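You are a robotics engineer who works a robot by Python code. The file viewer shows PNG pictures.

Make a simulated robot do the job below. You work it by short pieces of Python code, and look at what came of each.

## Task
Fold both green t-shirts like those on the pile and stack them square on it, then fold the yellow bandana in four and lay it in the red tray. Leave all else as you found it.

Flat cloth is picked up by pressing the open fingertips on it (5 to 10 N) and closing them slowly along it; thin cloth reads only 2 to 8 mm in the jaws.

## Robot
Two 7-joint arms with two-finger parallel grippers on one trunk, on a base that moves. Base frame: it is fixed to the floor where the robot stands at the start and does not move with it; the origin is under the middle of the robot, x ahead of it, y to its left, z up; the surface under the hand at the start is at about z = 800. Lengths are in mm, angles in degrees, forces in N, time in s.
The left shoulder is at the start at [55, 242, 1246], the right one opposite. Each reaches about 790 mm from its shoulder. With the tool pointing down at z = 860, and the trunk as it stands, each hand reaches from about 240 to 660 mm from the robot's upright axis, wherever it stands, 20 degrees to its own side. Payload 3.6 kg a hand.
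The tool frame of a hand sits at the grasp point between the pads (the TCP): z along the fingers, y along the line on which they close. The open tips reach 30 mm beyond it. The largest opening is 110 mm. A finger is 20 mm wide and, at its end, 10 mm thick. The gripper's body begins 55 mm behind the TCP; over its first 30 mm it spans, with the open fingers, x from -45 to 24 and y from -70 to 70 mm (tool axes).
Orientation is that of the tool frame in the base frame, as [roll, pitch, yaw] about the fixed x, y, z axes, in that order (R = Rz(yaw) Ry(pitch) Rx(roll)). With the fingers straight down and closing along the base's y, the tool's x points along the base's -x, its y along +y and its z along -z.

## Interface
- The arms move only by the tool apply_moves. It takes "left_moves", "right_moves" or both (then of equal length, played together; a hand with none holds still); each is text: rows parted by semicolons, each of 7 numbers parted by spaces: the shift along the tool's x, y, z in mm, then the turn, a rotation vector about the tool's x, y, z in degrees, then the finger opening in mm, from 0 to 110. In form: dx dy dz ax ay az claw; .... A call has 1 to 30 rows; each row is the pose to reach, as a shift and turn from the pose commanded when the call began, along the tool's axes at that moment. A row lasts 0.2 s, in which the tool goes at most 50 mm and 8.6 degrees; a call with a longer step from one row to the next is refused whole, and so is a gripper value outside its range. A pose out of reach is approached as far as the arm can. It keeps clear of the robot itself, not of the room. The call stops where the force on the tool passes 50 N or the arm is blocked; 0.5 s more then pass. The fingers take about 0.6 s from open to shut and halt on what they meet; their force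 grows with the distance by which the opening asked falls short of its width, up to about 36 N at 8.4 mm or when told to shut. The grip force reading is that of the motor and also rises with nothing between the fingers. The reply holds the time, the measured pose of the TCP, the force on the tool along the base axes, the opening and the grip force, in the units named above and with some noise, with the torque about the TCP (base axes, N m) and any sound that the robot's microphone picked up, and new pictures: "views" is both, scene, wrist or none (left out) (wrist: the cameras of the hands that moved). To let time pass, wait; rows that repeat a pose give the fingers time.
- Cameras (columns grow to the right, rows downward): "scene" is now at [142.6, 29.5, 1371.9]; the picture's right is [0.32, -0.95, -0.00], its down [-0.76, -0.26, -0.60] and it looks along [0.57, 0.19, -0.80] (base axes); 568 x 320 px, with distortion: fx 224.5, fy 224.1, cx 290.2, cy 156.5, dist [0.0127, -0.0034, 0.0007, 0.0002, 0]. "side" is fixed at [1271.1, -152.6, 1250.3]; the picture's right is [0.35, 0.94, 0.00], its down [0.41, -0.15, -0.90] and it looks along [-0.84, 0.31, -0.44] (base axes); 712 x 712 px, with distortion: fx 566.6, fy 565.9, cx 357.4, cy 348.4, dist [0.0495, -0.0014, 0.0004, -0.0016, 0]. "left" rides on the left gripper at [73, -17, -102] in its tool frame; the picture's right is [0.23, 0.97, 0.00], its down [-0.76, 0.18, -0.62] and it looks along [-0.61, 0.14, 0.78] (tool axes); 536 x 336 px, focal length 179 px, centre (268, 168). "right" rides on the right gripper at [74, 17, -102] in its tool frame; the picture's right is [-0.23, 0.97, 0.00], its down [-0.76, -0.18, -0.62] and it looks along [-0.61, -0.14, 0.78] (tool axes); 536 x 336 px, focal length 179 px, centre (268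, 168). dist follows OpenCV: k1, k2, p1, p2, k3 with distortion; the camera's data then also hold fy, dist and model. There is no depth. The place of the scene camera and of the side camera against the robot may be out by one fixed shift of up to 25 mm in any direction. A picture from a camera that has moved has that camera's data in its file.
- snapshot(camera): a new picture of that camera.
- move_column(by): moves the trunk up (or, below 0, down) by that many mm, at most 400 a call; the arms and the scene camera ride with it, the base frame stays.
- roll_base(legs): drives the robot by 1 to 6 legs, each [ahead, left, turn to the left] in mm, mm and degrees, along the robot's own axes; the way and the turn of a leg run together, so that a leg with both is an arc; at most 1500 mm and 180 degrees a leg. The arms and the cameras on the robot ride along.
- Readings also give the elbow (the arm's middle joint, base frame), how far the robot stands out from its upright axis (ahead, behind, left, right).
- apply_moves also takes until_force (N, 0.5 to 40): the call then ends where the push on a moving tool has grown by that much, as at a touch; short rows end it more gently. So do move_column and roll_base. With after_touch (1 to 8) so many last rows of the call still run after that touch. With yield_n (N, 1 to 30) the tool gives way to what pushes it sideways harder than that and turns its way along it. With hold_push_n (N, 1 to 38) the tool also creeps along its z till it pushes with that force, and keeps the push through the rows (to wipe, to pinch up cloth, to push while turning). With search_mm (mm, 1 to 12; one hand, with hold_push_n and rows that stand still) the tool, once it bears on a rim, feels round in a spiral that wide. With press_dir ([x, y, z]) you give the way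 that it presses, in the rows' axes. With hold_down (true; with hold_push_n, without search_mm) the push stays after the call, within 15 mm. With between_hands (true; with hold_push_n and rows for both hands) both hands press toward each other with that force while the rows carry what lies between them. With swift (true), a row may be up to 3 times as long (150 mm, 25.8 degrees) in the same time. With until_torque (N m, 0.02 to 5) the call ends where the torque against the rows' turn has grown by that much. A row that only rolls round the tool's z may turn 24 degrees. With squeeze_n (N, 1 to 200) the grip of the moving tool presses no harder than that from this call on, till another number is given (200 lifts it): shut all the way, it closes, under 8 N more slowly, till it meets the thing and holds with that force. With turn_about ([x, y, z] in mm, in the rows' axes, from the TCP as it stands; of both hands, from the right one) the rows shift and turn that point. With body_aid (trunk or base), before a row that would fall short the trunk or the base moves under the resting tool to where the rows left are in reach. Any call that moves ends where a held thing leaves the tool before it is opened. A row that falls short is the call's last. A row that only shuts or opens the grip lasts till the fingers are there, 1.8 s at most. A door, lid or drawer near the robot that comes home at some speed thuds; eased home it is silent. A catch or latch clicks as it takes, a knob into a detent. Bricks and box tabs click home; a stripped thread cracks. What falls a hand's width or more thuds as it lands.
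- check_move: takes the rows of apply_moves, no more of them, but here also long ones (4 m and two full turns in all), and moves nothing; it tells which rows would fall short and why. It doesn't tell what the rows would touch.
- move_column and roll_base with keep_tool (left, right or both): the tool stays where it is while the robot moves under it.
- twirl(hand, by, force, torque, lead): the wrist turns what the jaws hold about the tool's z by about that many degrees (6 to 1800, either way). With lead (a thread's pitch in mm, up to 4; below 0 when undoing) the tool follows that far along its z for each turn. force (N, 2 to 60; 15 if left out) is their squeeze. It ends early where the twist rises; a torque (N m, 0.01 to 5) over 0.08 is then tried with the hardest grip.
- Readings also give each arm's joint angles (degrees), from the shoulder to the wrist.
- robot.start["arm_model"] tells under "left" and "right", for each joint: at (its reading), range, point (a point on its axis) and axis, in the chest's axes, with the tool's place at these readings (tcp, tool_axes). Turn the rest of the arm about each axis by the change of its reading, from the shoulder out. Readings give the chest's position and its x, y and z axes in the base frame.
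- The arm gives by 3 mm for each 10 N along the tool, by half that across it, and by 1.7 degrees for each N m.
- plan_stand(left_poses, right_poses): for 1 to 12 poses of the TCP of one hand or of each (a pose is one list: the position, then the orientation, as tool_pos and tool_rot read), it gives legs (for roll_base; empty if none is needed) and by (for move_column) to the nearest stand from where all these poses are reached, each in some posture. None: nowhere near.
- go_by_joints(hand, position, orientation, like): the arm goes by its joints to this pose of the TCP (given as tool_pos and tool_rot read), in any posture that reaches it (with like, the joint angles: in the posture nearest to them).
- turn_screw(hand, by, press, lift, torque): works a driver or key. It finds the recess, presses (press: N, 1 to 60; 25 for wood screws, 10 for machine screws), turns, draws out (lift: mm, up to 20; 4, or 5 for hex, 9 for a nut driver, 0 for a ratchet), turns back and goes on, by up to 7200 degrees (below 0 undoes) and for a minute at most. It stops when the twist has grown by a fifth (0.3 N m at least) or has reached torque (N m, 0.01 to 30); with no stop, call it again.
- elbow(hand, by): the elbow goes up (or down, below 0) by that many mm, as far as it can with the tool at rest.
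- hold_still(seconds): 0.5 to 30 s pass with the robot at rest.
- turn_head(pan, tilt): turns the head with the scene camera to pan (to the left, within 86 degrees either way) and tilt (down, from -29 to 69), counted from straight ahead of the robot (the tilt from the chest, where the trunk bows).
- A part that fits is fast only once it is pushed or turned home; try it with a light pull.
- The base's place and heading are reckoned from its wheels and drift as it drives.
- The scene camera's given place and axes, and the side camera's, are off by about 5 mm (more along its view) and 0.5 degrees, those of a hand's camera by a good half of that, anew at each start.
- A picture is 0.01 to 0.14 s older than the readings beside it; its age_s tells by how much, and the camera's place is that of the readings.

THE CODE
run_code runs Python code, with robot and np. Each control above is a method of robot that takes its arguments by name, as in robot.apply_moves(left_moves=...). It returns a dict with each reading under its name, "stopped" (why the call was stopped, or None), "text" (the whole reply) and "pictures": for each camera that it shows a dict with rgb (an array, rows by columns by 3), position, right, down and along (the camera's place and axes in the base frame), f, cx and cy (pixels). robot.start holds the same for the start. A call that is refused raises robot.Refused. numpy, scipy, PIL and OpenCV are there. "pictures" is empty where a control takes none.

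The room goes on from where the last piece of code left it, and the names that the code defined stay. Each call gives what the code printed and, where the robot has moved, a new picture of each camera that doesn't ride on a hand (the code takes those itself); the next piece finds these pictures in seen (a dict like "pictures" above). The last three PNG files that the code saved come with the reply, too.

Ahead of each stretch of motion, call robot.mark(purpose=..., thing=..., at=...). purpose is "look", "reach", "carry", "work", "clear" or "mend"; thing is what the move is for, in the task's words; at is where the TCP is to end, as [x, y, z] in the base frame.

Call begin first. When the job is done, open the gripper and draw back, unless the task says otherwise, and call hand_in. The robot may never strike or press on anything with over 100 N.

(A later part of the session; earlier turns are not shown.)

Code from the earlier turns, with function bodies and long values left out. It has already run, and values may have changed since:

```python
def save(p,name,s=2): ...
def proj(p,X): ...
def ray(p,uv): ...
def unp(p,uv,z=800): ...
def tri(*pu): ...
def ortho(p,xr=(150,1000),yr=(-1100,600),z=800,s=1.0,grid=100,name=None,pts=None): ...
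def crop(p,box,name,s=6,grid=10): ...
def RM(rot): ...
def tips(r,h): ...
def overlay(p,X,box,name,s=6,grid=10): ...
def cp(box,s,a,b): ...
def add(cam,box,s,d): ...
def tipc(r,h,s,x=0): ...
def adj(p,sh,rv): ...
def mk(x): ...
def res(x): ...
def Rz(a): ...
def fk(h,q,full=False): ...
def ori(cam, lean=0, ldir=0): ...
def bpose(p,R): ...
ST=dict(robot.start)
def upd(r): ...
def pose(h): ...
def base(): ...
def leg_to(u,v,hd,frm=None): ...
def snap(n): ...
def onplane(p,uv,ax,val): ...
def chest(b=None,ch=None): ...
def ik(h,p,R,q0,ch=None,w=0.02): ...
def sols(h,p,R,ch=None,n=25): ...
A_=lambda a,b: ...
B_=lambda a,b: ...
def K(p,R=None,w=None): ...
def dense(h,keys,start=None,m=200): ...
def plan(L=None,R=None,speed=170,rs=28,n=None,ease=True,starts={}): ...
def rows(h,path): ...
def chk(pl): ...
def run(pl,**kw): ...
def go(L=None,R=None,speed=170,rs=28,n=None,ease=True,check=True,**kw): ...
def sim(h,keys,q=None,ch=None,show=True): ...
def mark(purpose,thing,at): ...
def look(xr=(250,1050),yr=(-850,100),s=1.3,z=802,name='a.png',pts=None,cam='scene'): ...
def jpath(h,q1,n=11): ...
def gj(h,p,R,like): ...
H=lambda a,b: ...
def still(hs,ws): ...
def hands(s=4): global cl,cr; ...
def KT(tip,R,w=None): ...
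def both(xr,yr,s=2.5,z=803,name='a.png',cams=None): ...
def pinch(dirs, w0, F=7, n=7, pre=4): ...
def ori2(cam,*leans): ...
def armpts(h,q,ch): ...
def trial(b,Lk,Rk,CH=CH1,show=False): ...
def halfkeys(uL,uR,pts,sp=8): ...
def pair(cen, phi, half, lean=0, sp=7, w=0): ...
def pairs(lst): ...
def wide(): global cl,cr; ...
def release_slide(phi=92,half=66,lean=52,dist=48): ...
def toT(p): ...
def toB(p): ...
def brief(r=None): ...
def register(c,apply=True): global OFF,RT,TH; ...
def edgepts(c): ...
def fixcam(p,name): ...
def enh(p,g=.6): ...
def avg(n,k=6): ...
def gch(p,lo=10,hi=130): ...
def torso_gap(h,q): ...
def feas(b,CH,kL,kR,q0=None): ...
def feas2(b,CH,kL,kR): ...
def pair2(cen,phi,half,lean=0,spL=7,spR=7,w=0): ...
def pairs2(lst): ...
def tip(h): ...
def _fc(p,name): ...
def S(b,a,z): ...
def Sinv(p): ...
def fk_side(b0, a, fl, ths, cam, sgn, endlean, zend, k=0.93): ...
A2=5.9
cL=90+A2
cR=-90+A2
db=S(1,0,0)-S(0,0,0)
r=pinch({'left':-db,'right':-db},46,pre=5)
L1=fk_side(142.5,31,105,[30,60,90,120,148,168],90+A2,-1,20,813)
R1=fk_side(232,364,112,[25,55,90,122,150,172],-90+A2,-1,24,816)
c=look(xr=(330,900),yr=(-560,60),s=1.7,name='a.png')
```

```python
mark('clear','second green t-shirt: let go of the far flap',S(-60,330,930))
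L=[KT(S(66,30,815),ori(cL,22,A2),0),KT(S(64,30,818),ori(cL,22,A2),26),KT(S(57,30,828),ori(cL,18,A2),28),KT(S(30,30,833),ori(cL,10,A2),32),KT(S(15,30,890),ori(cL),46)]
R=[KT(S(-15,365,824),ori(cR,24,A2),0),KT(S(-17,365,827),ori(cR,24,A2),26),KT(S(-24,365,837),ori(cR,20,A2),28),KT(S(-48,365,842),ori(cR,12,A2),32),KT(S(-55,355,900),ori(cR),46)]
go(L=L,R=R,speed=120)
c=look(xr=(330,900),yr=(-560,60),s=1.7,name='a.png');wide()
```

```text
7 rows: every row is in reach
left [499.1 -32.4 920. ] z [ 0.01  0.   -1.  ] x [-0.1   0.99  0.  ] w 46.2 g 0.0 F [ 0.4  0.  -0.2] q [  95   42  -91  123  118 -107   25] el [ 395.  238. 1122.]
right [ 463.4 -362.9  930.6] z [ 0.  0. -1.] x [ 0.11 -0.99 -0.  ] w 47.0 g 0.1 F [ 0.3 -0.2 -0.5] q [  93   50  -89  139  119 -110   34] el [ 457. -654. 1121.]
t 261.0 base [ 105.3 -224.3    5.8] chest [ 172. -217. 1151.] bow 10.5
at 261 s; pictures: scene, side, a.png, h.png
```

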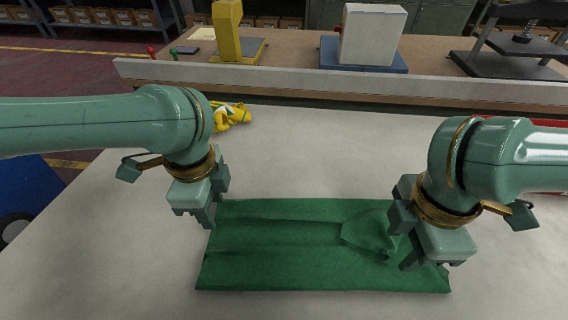

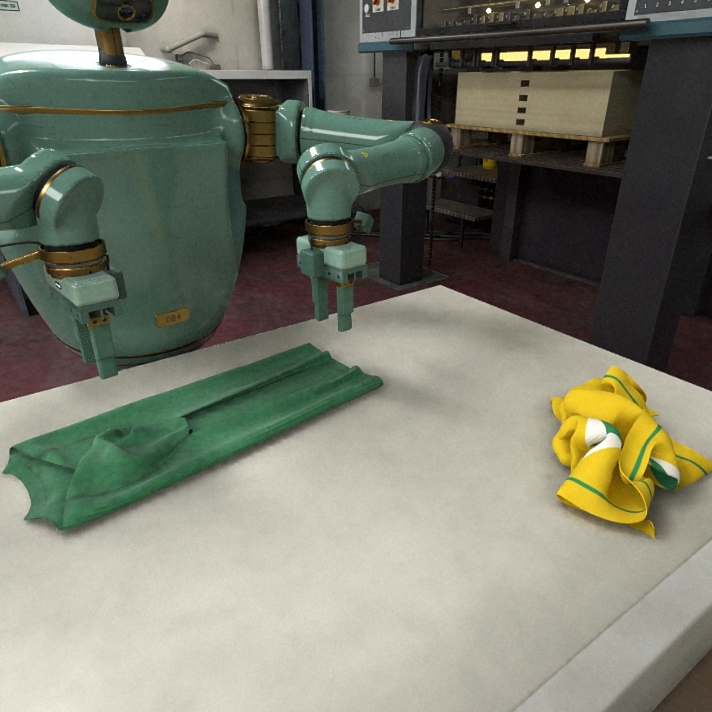

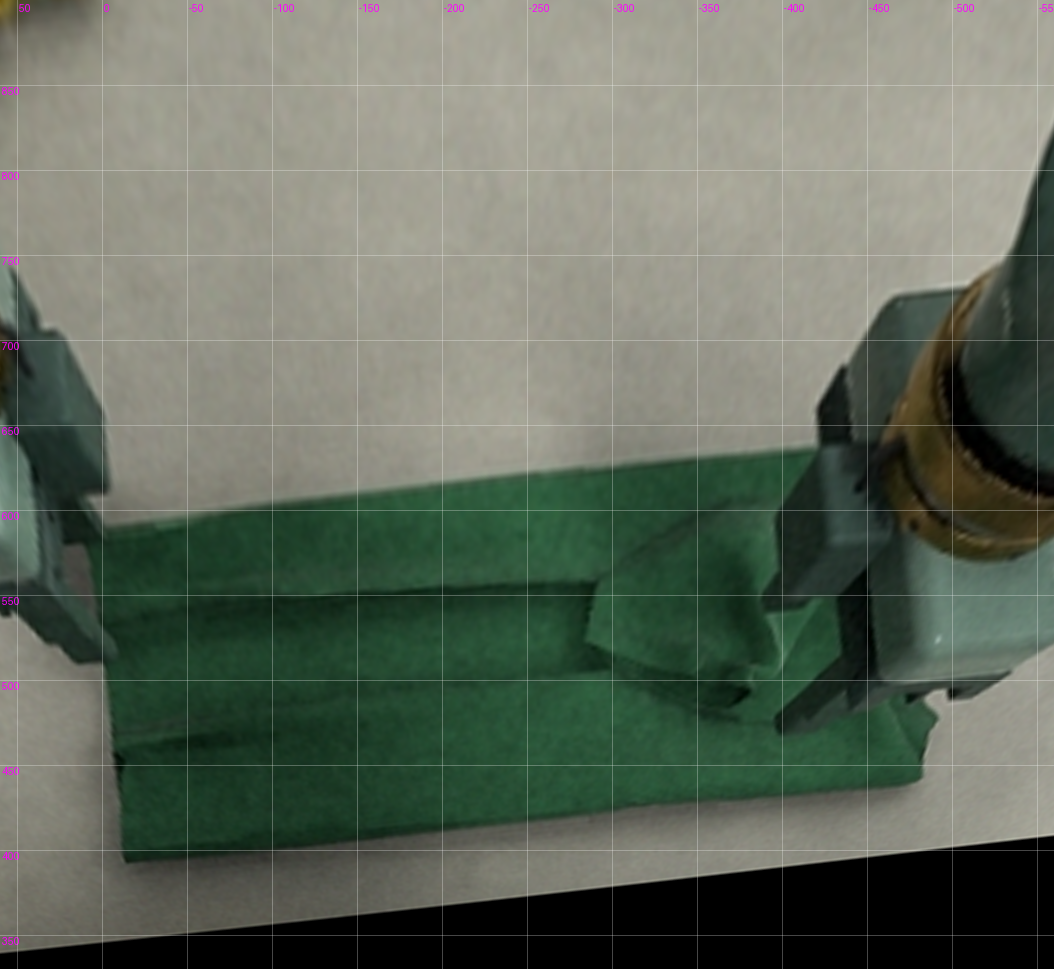

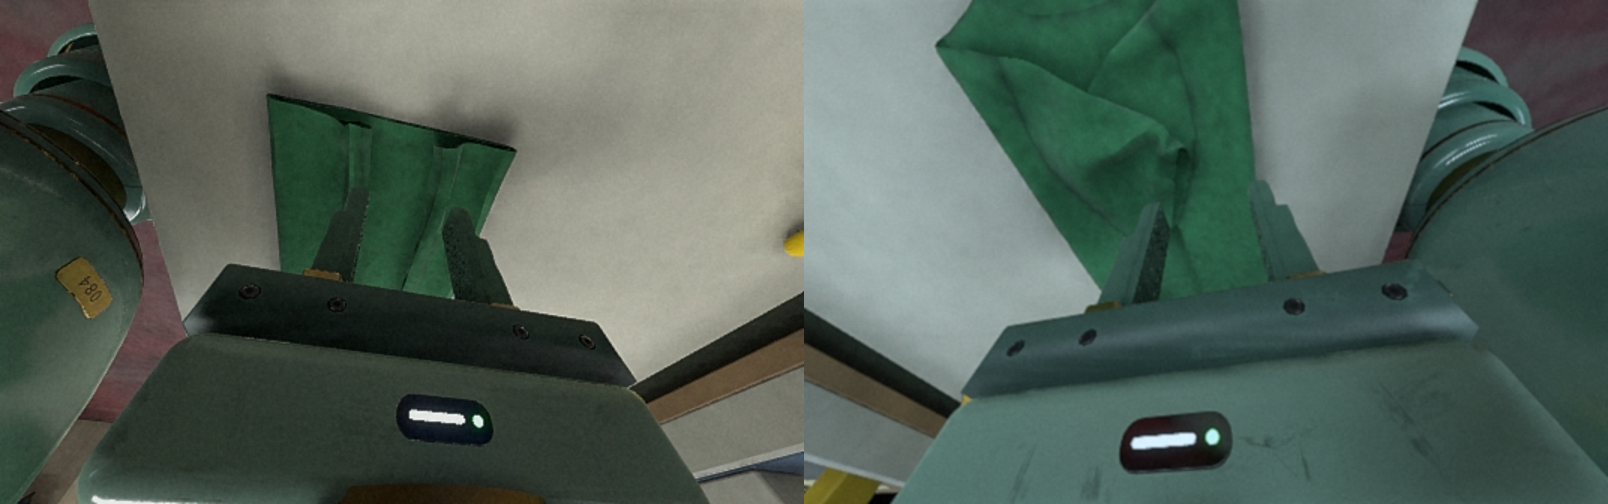

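```python
mark('reach','second green t-shirt: hem of the folded strip',S(0,12,838))
bp=S(-414,68,0);r=upd(robot.roll_base(legs=[leg_to(bp[0],bp[1],A2)]));brief(r)
c=snap('scene');register(c)
PH=180+A2
k=pair(S(3,12,868),PH,68,-4,7,46)
mid=(KT(S(-45,-25,905),ori(90+A2+50),46),KT(S(30,130,915),ori(-90+A2+50),46))
go(L=[mid[0],k[0]],R=[mid[1],k[1]],speed=220,rs=38)
c=look(xr=(330,900),yr=(-560,60),s=1.7,name='a.png');hands();print(base())
both([(340,540),(450,650)],[(-110,90),(-110,90)],s=3,z=806,name='b.png')
```

```text
left [468.6  81.6 919.6] z [ 0.01  0.   -1.  ] x [-0.1  1.  -0. ] w 46.2 g 0.0 F [-0.3 -0.2 -0.1] q [  95   42  -91  123  118 -107   25] el [ 367.  351. 1122.]
right [ 432.7 -248.3  930.4] z [ 0.  0. -1.] x [ 0.1  -0.99 -0.  ] w 47.0 g 0.0 F [ 0.3 -0.2 -0.3] q [  93   50  -89  139  119 -110   34] el [ 426. -539. 1121.]
t 262.6 base [  75.  -110.6    5.6] chest [ 142. -102. 1151.] bow 10.5
reg [-0.32 -0.96  0.31] {'near': (0, 0.0), 'far': (30, -0.0), 'left': (11, -0.0), 'right': (0, 0.0)}
14 rows: every row is in reach
left [414.  -21.5 897.5] z [ 0.13 -0.05 -0.99] x [-0.99 -0.12 -0.12] w 46.2 g 0.1 F [-0.1 -0.1  0. ] q [ 104   23 -107  132  101  -90  138] el [ 422.  267. 1158.]
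right [556.8  -7.2 898. ] z [-0.12 -0.08 -0.99] x [ 0.99  0.09 -0.13] w 47.0 g 0.2 F [ 0.3 -0.3 -0.2] q [  83   -4  -76   69  121 -130  -62] el [ 478. -262. 1060.]
t 265.9 base [  75.3 -111.1    5.9] chest [ 143. -102. 1149.] bow 10.6
[  75.28 -111.14    5.88]
at 266 s; pictures: scene, side, a.png, h.png, b.png
```

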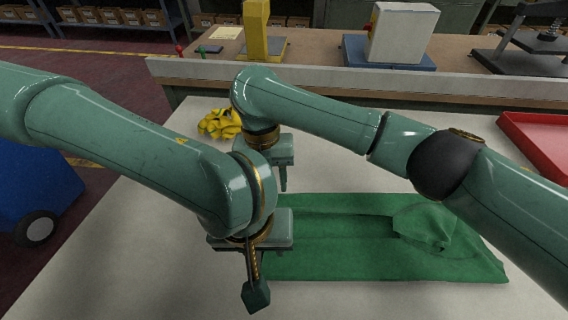

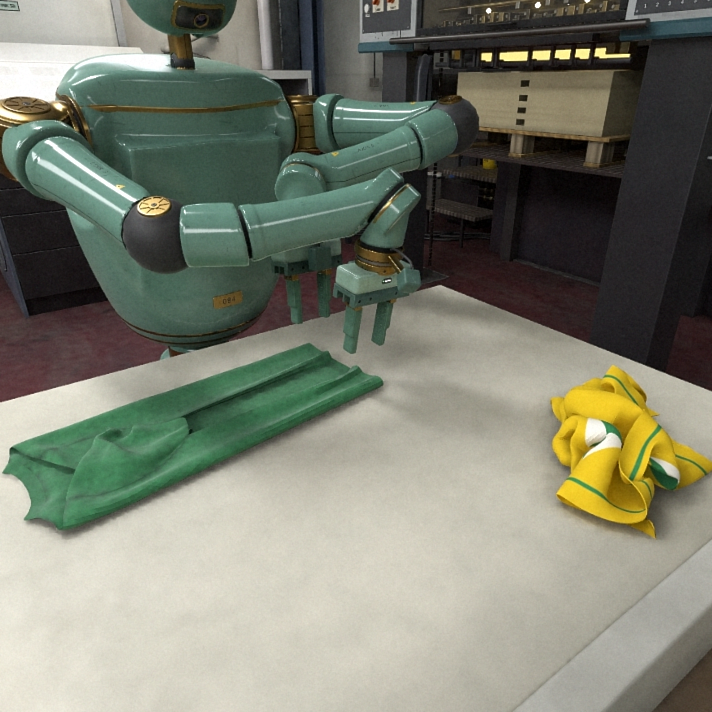

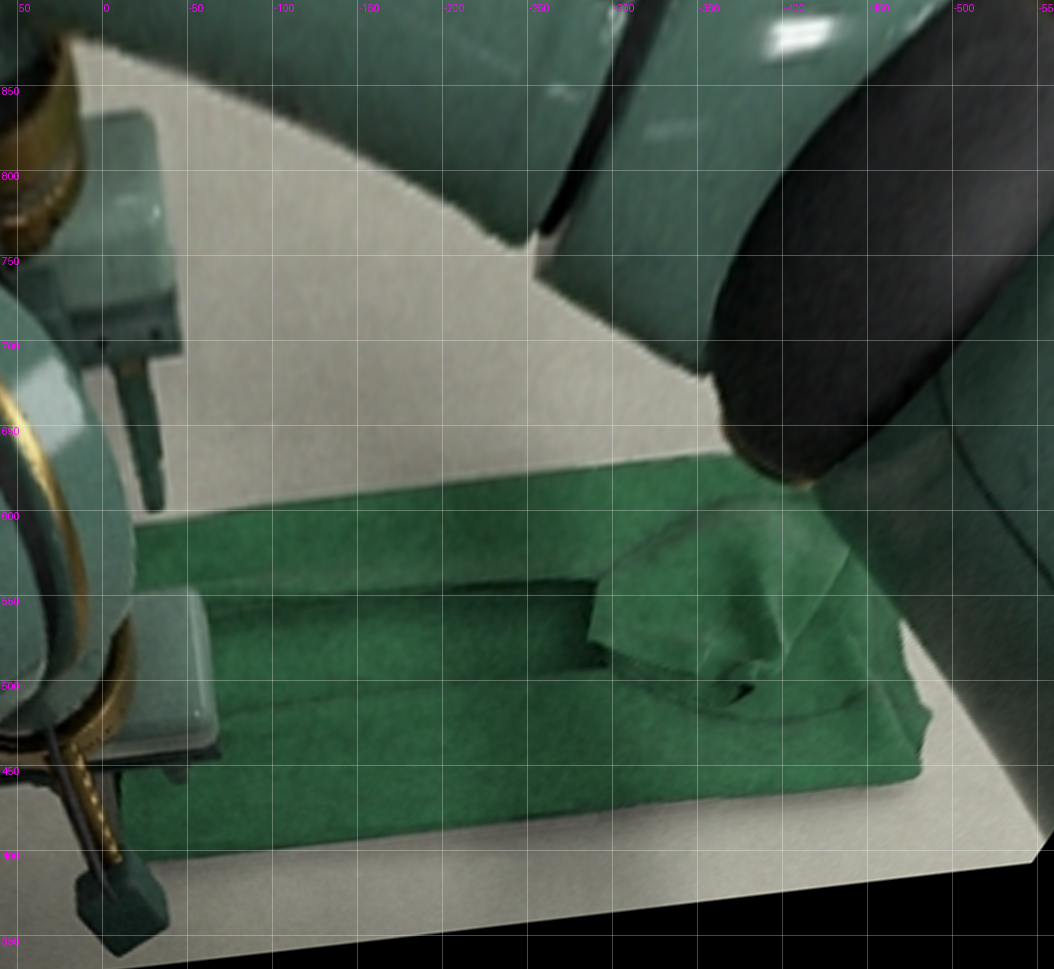

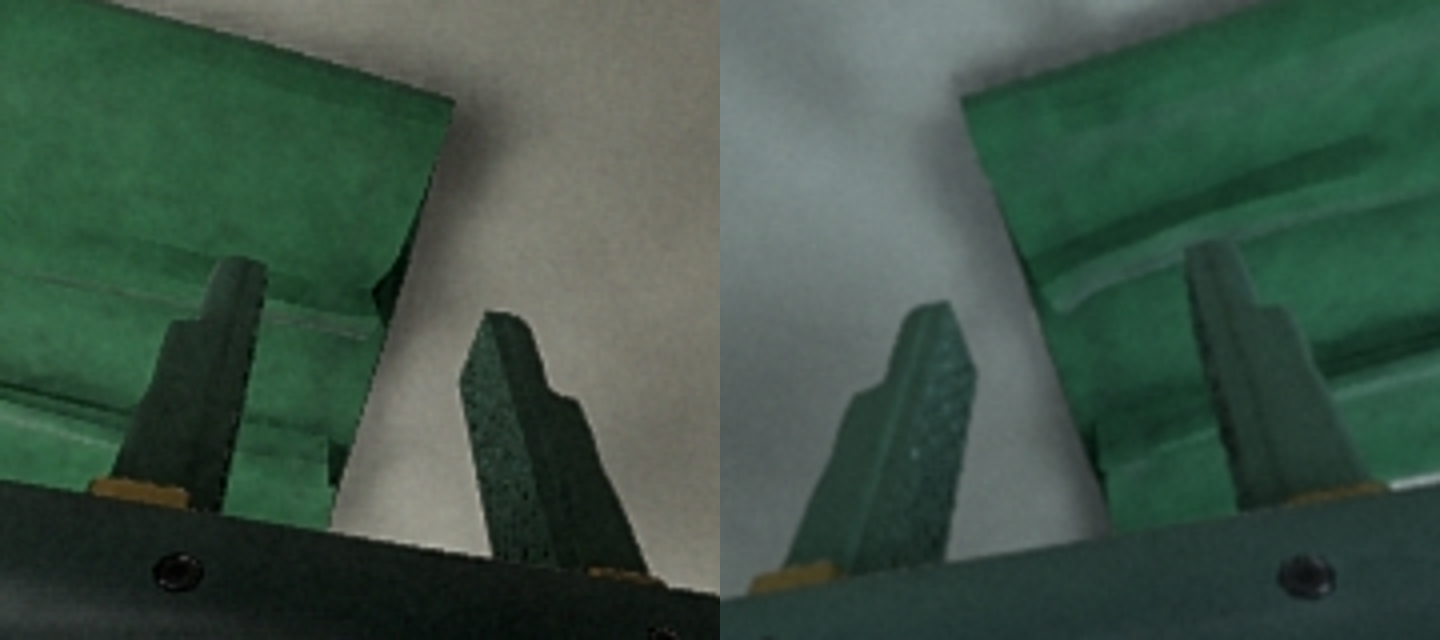

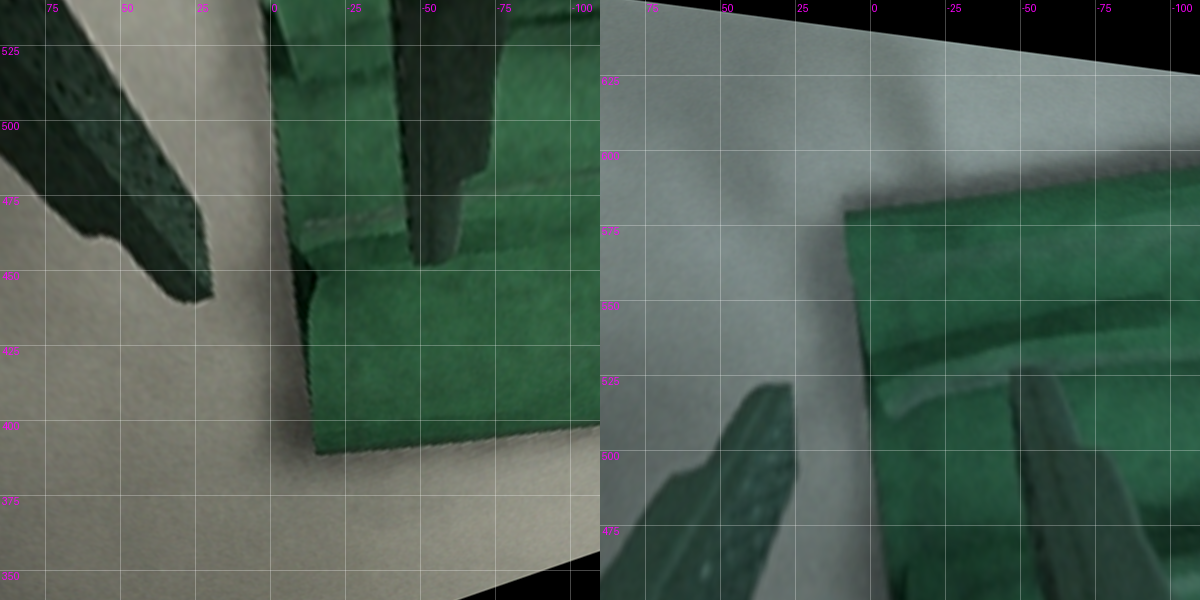

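```python
da=S(0,1,0)-S(0,0,0)
k=pair(S(3,11,812),PH,68,-4,7,46)
go(L=[k[0]],R=[k[1]],speed=110)
r=pinch({'left':da,'right':da},46,pre=5)
hands();print(Sinv(tip('left')),Sinv(tip('right')),tip('left'),tip('right'))
```

```text
3 rows: every row is in reach
left [413.  -19.4 841.6] z [ 0.13 -0.06 -0.99] x [-0.99 -0.11 -0.12] w 46.2 g 0.1 F [0.2 0.2 0.4] q [  96   23 -111  128   90  -88  136] el [ 422.  266. 1114.]
right [555.7  -5.  841.6] z [-0.11 -0.08 -0.99] x [ 0.99  0.1  -0.12] w 47.0 g 0.1 F [-0.2 -0.7  0. ] q [  76   -5  -76   66  109 -125  -70] el [ 464. -257. 1025.]
t 267.0 base [  75.3 -111.1    5.9] chest [ 143. -102. 1149.] bow 10.6
left [416.9 -40.4 834.3] z [ 0.13 -0.06 -0.99] x [-0.99 -0.11 -0.12] w 8.1 g 4.2 F [-0.1  1.3  7.1] q [  95   19 -111  125   89  -87  137] el [ 429.  246. 1106.]
right [556.2 -25.4 836.1] z [-0.11 -0.08 -0.99] x [ 0.99  0.09 -0.11] w 6.5 g 4.7 F [-0.1  1.3  5.8] q [  75   -1  -76   70  109 -124  -69] el [ 467. -279. 1018.]
t 270.1 base [  75.3 -111.1    5.9] chest [ 142. -102. 1150.] bow 10.5
[-63.8  31.8] [69.2 30.9] [420.77 -42.17 804.61] [552.96 -27.67 806.36]
at 270 s; pictures: scene, side, h.png
```

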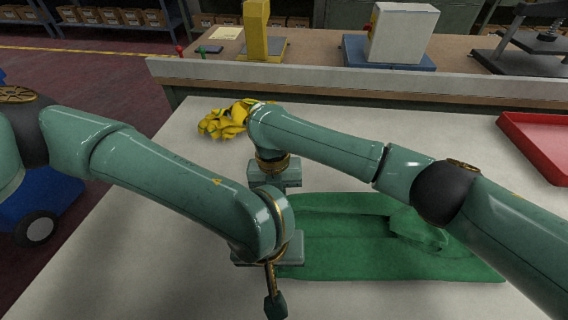

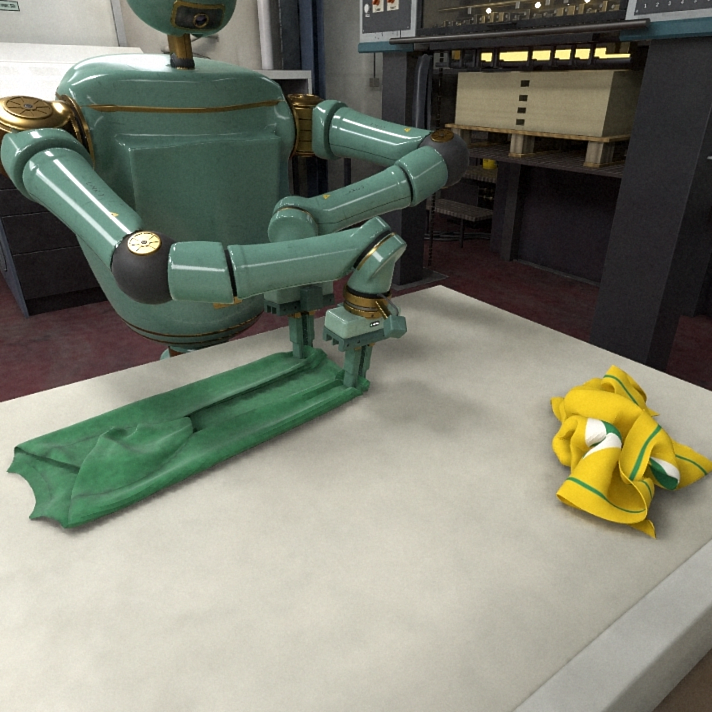

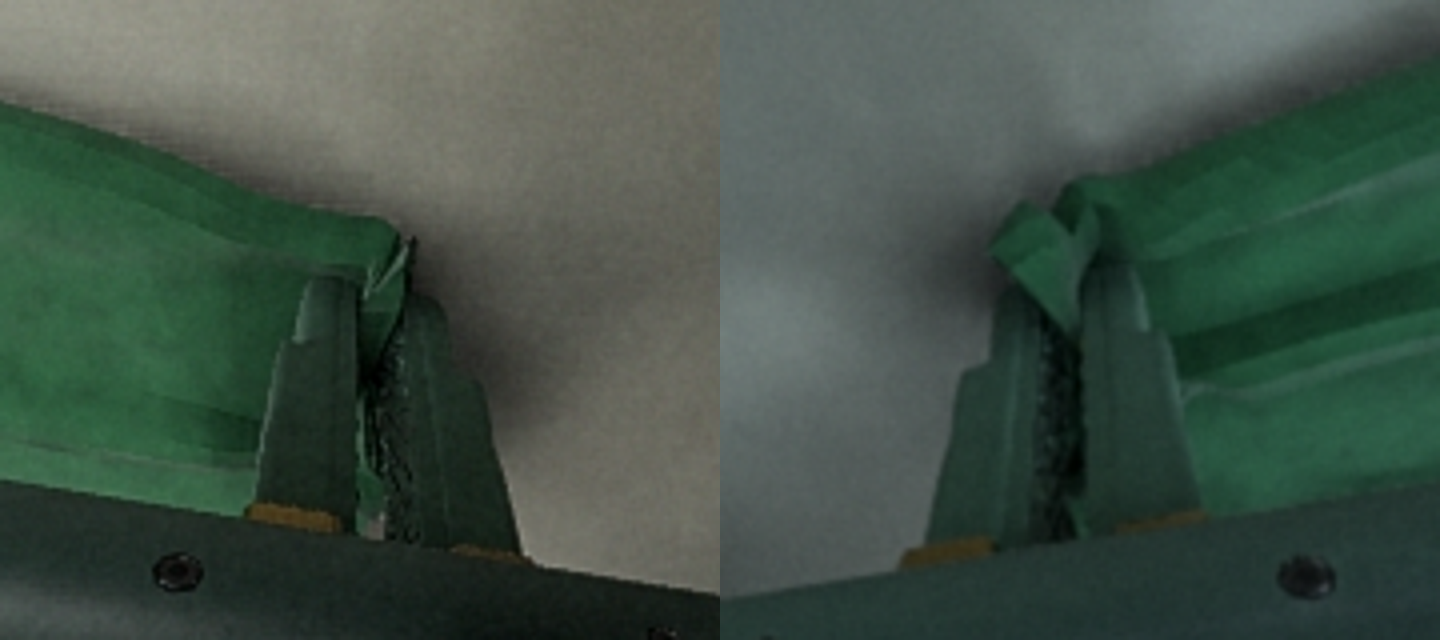

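```python
mark('work','second green t-shirt: fold the hem up to the shoulders',S(3,436,856))
go(**pairs([(S(3,34,815),PH,66,-4,7,0),(S(3,48,845),PH,66,-2,7,0),(S(3,80,888),PH,66,2,7,0),(S(3,130,925),PH,66,6,7,0)]),speed=120)
print(ST.keys() if hasattr(ST,'keys') else '')
hands()
```

```text
8 rows: every row is in reach
left [ 429.  -144.5  952.7] z [ 0.1   0.12 -0.99] x [-0.99 -0.09 -0.11] w 4.1 g 35.5 F [ 0.2 -0.4 -0.1] q [ 114   -6 -102  106  126  -99  139] el [ 440.  111. 1214.]
right [ 568.3 -129.6  952.1] z [-0.13  0.08 -0.99] x [ 0.99  0.12 -0.12] w 3.8 g 35.8 F [-0.  -0.2 -0.6] q [  84   23  -69   95  130 -128  -65] el [ 485. -405. 1073.]
t 272.2 base [  75.3 -111.1    5.9] chest [ 143. -102. 1150.] bow 10.5
dict_keys(['stopped', 'text', 'time_s', 'left_tool_pos', 'left_tool_rot', 'left_force', 'left_moment', 'left_width', 'left_grip_force', 'left_joint angles', 'left_elbow', 'right_tool_pos', 'right_tool_rot', 'right_force', 'right_moment', 'right_width', 'right_grip_force', 'right_joint angles', 'right_elbow', 'trunk travel left (down, up)', 'robot x, y, heading', 'stands out', 'chest position', 'chest axes', 'head pan, tilt', 'pictures', 'arm_model', 'taken', "right joints allow a turn about the tool's z of", "left joints allow a turn about the tool's z of", 'left_mean force', 'right_mean force', 'cut short'])
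at 273 s; pictures: scene, side, h.png
```

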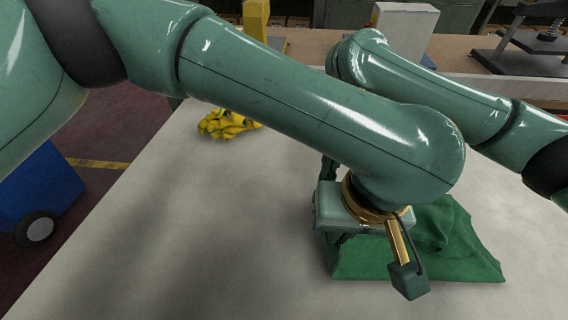

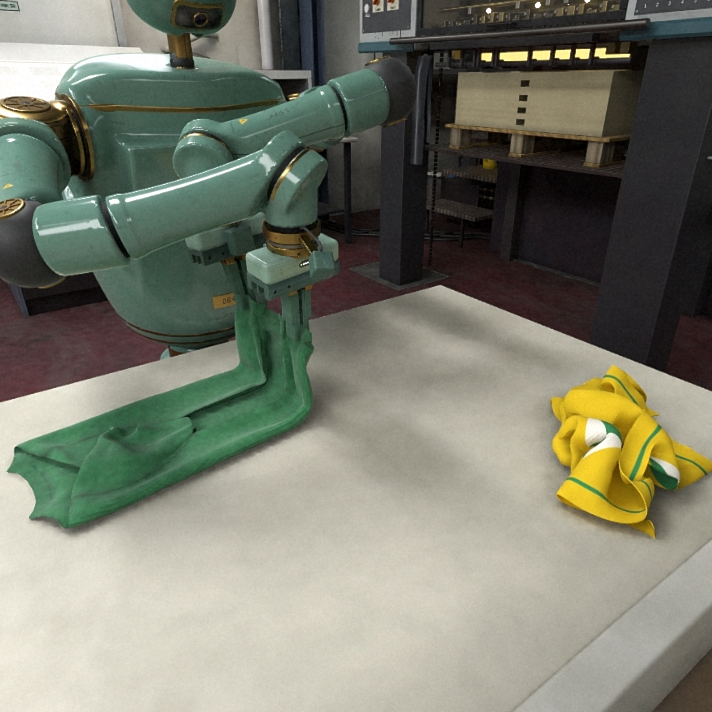

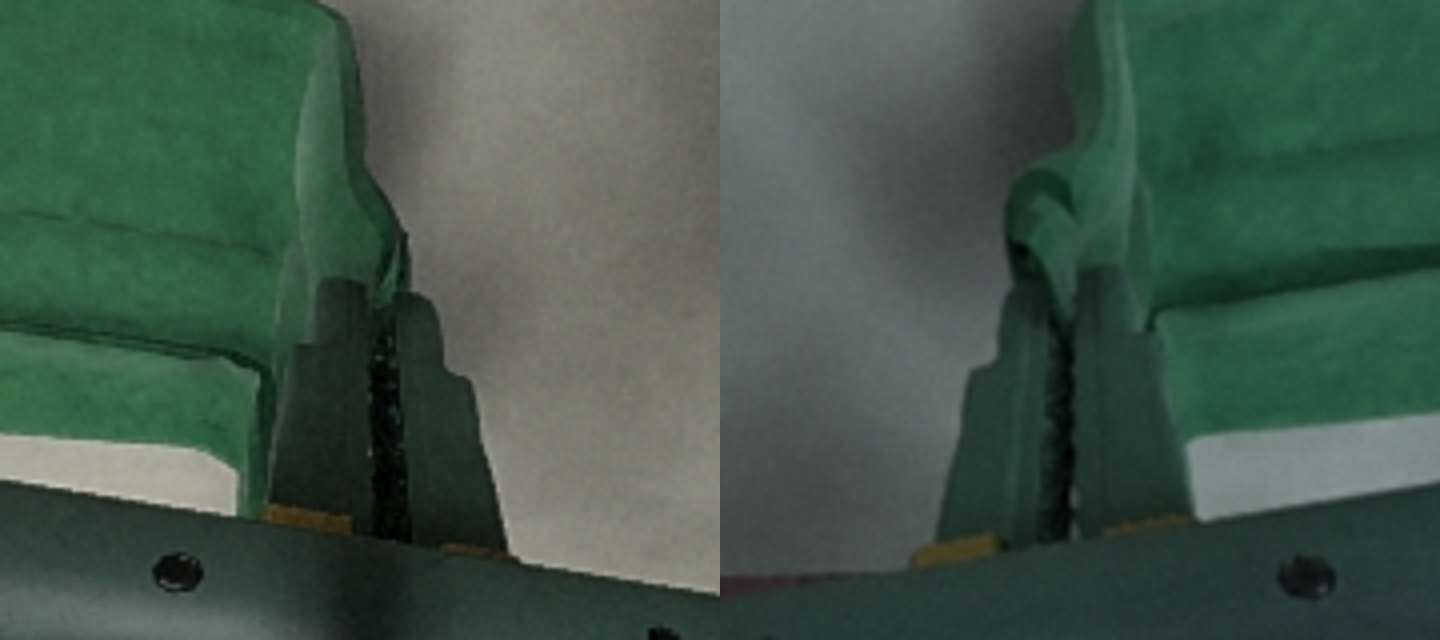

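```python
s=avg('side',4);crop(s,(200,280,360,450),'a.png',s=6);wide()
```

```text
at 273 s; pictures: a.png, h.png
```

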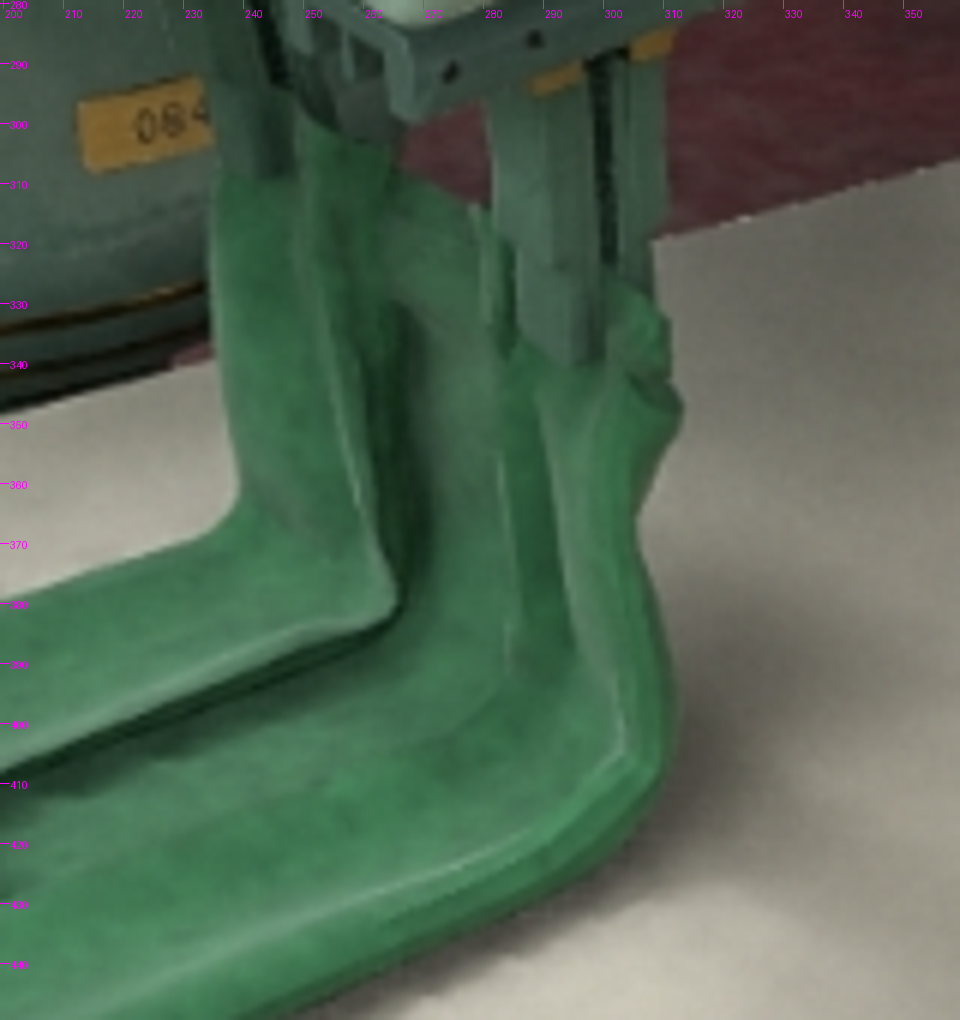

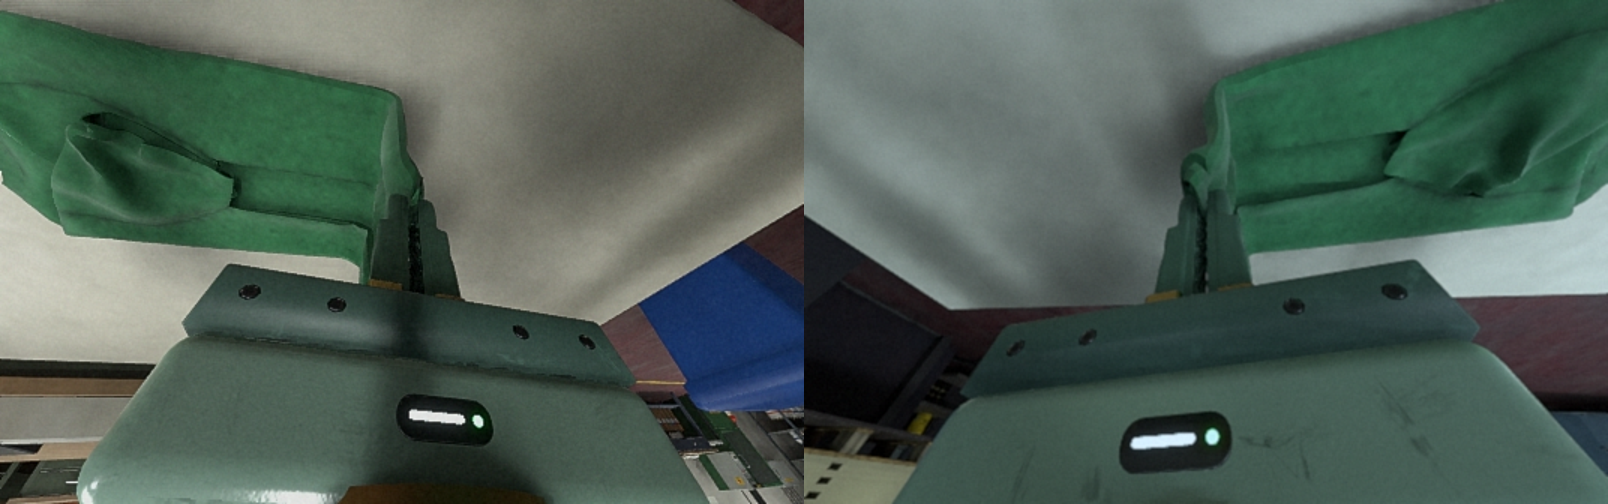

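```python
ok=chk(plan(**pairs([(S(3,165,885),PH,66,12,7,0),(S(3,191,828),PH,66,20,7,0),(S(3,200,836),PH,66,18,7,24),(S(3,230,842),PH,66,10,7,28),(S(3,235,900),PH,66,0,7,50)])))
if ok:
    r=upd(robot.roll_base(legs=[[0,-245,0]]));brief(r)
    print(Sinv(tip('left')),Sinv(tip('right')))
    hands();both([(400,680),(400,680)],[(-540,-300),(-540,-300)],s=2.5,z=806,name='b.png')
```

```text
8 rows: left hand would fall short: row 4, 5 (row 4: joint 2 at its end (1 is at the shoulder); short by 6.0 mm and 1.0 degrees; another posture of the arm reaches the last pose; with body_aid the robot looks for a place from which the rows are in reach)
at 273 s; pictures: scene, side
```

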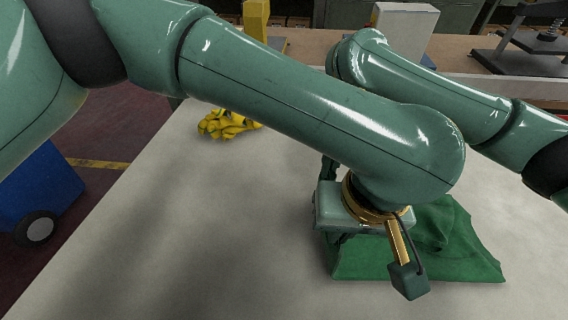

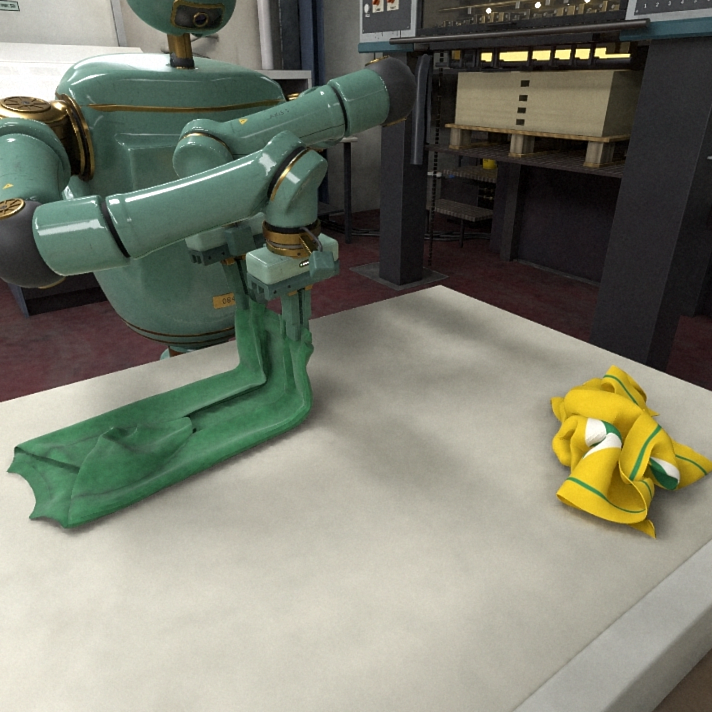

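```python
ok=chk(plan(**pairs([(S(3,152,885),PH,66,12,7,0),(S(3,171,828),PH,66,19,7,0),(S(3,180,836),PH,66,16,7,24),(S(3,208,842),PH,66,8,7,28),(S(3,210,900),PH,66,0,7,50)])))
if ok:
    r=upd(robot.roll_base(legs=[[0,-265,0]]));brief(r)
    print(Sinv(tip('left')),Sinv(tip('right')))
    wide();both([(400,680),(400,680)],[(-540,-300),(-540,-300)],s=2.5,z=806,name='b.png')
```

```text
8 rows: every row is in reach
left [ 456.7 -411.8  952.6] z [ 0.11  0.12 -0.99] x [-0.99 -0.08 -0.11] w 4.1 g 35.1 F [ 0.1 -0.4  0.5] q [ 114   -6 -102  106  126  -99  139] el [ 470. -157. 1214.]
right [ 596.1 -397.   952. ] z [-0.13  0.08 -0.99] x [ 0.99  0.11 -0.12] w 3.8 g 35.9 F [-0.2 -0.2 -0.7] q [  84   23  -69   95  130 -128  -65] el [ 512. -674. 1073.]
t 274.9 base [ 104.9 -374.9    5.6] chest [ 171. -369. 1150.] bow 10.5
[-62.6 400.1] [ 70.4 399.8]
at 275 s; pictures: scene, side, h.png, b.png
```

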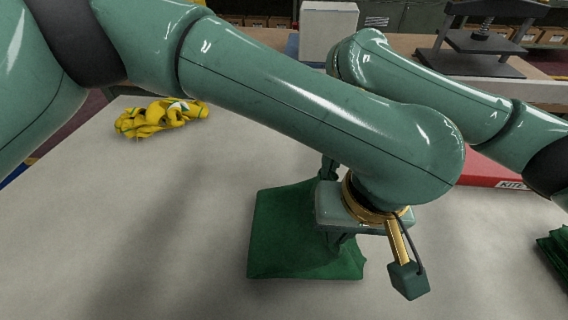

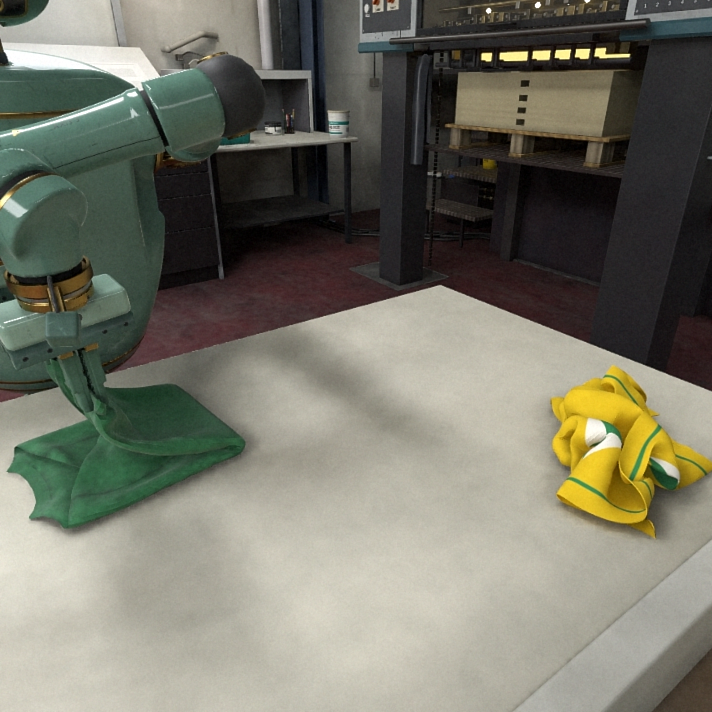

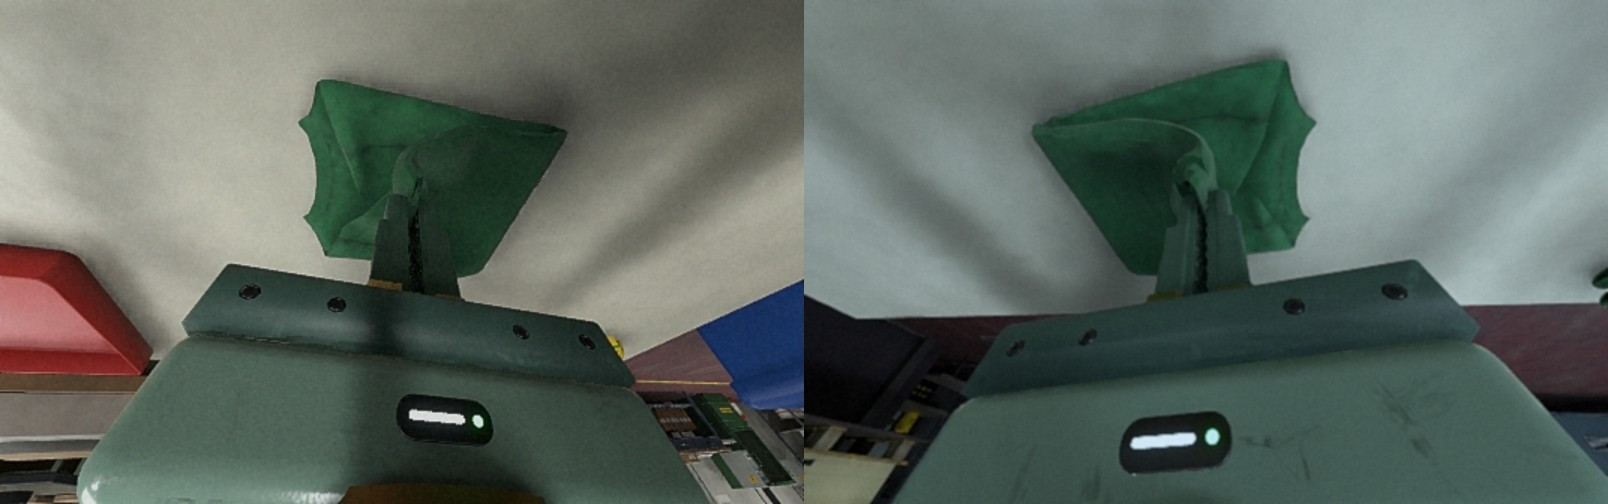

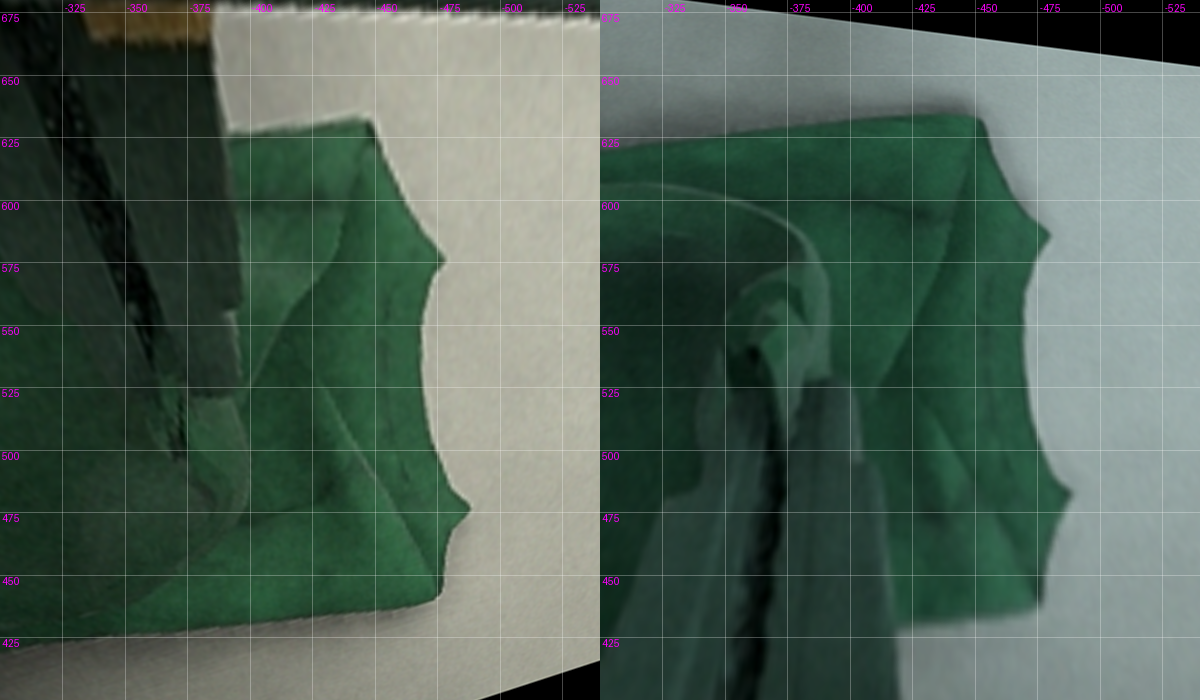

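```python
go(**pairs([(S(6,422,885),PH,66,12,7,0),(S(7,436,832),PH,66,19,7,0)]),speed=110)
wide();s=avg('side',3);crop(s,(0,340,280,560),'a.png',s=4)
both([(380,680),(380,680)],[(-520,-180),(-520,-180)],s=2,z=812,name='b.png')
```

```text
6 rows: every row is in reach
left [ 464.2 -455.   859.8] z [ 0.09  0.33 -0.94] x [-0.99 -0.06 -0.11] w 4.1 g 35.0 F [ 0.2 -0.5 -0.1] q [ 101  -23 -111   81  126 -108  137] el [ 455. -248. 1141.]
right [ 602.9 -440.9  860.4] z [-0.15  0.31 -0.94] x [ 0.98  0.14 -0.11] w 3.8 g 36.2 F [-0.3 -0.  -0.7] q [  62   31  -55   96  113 -115  -90] el [ 456. -723.  984.]
t 276.8 base [ 104.9 -375.     5.6] chest [ 171. -370. 1151.] bow 10.5
at 277 s; pictures: scene, side, h.png, a.png, b.png
```

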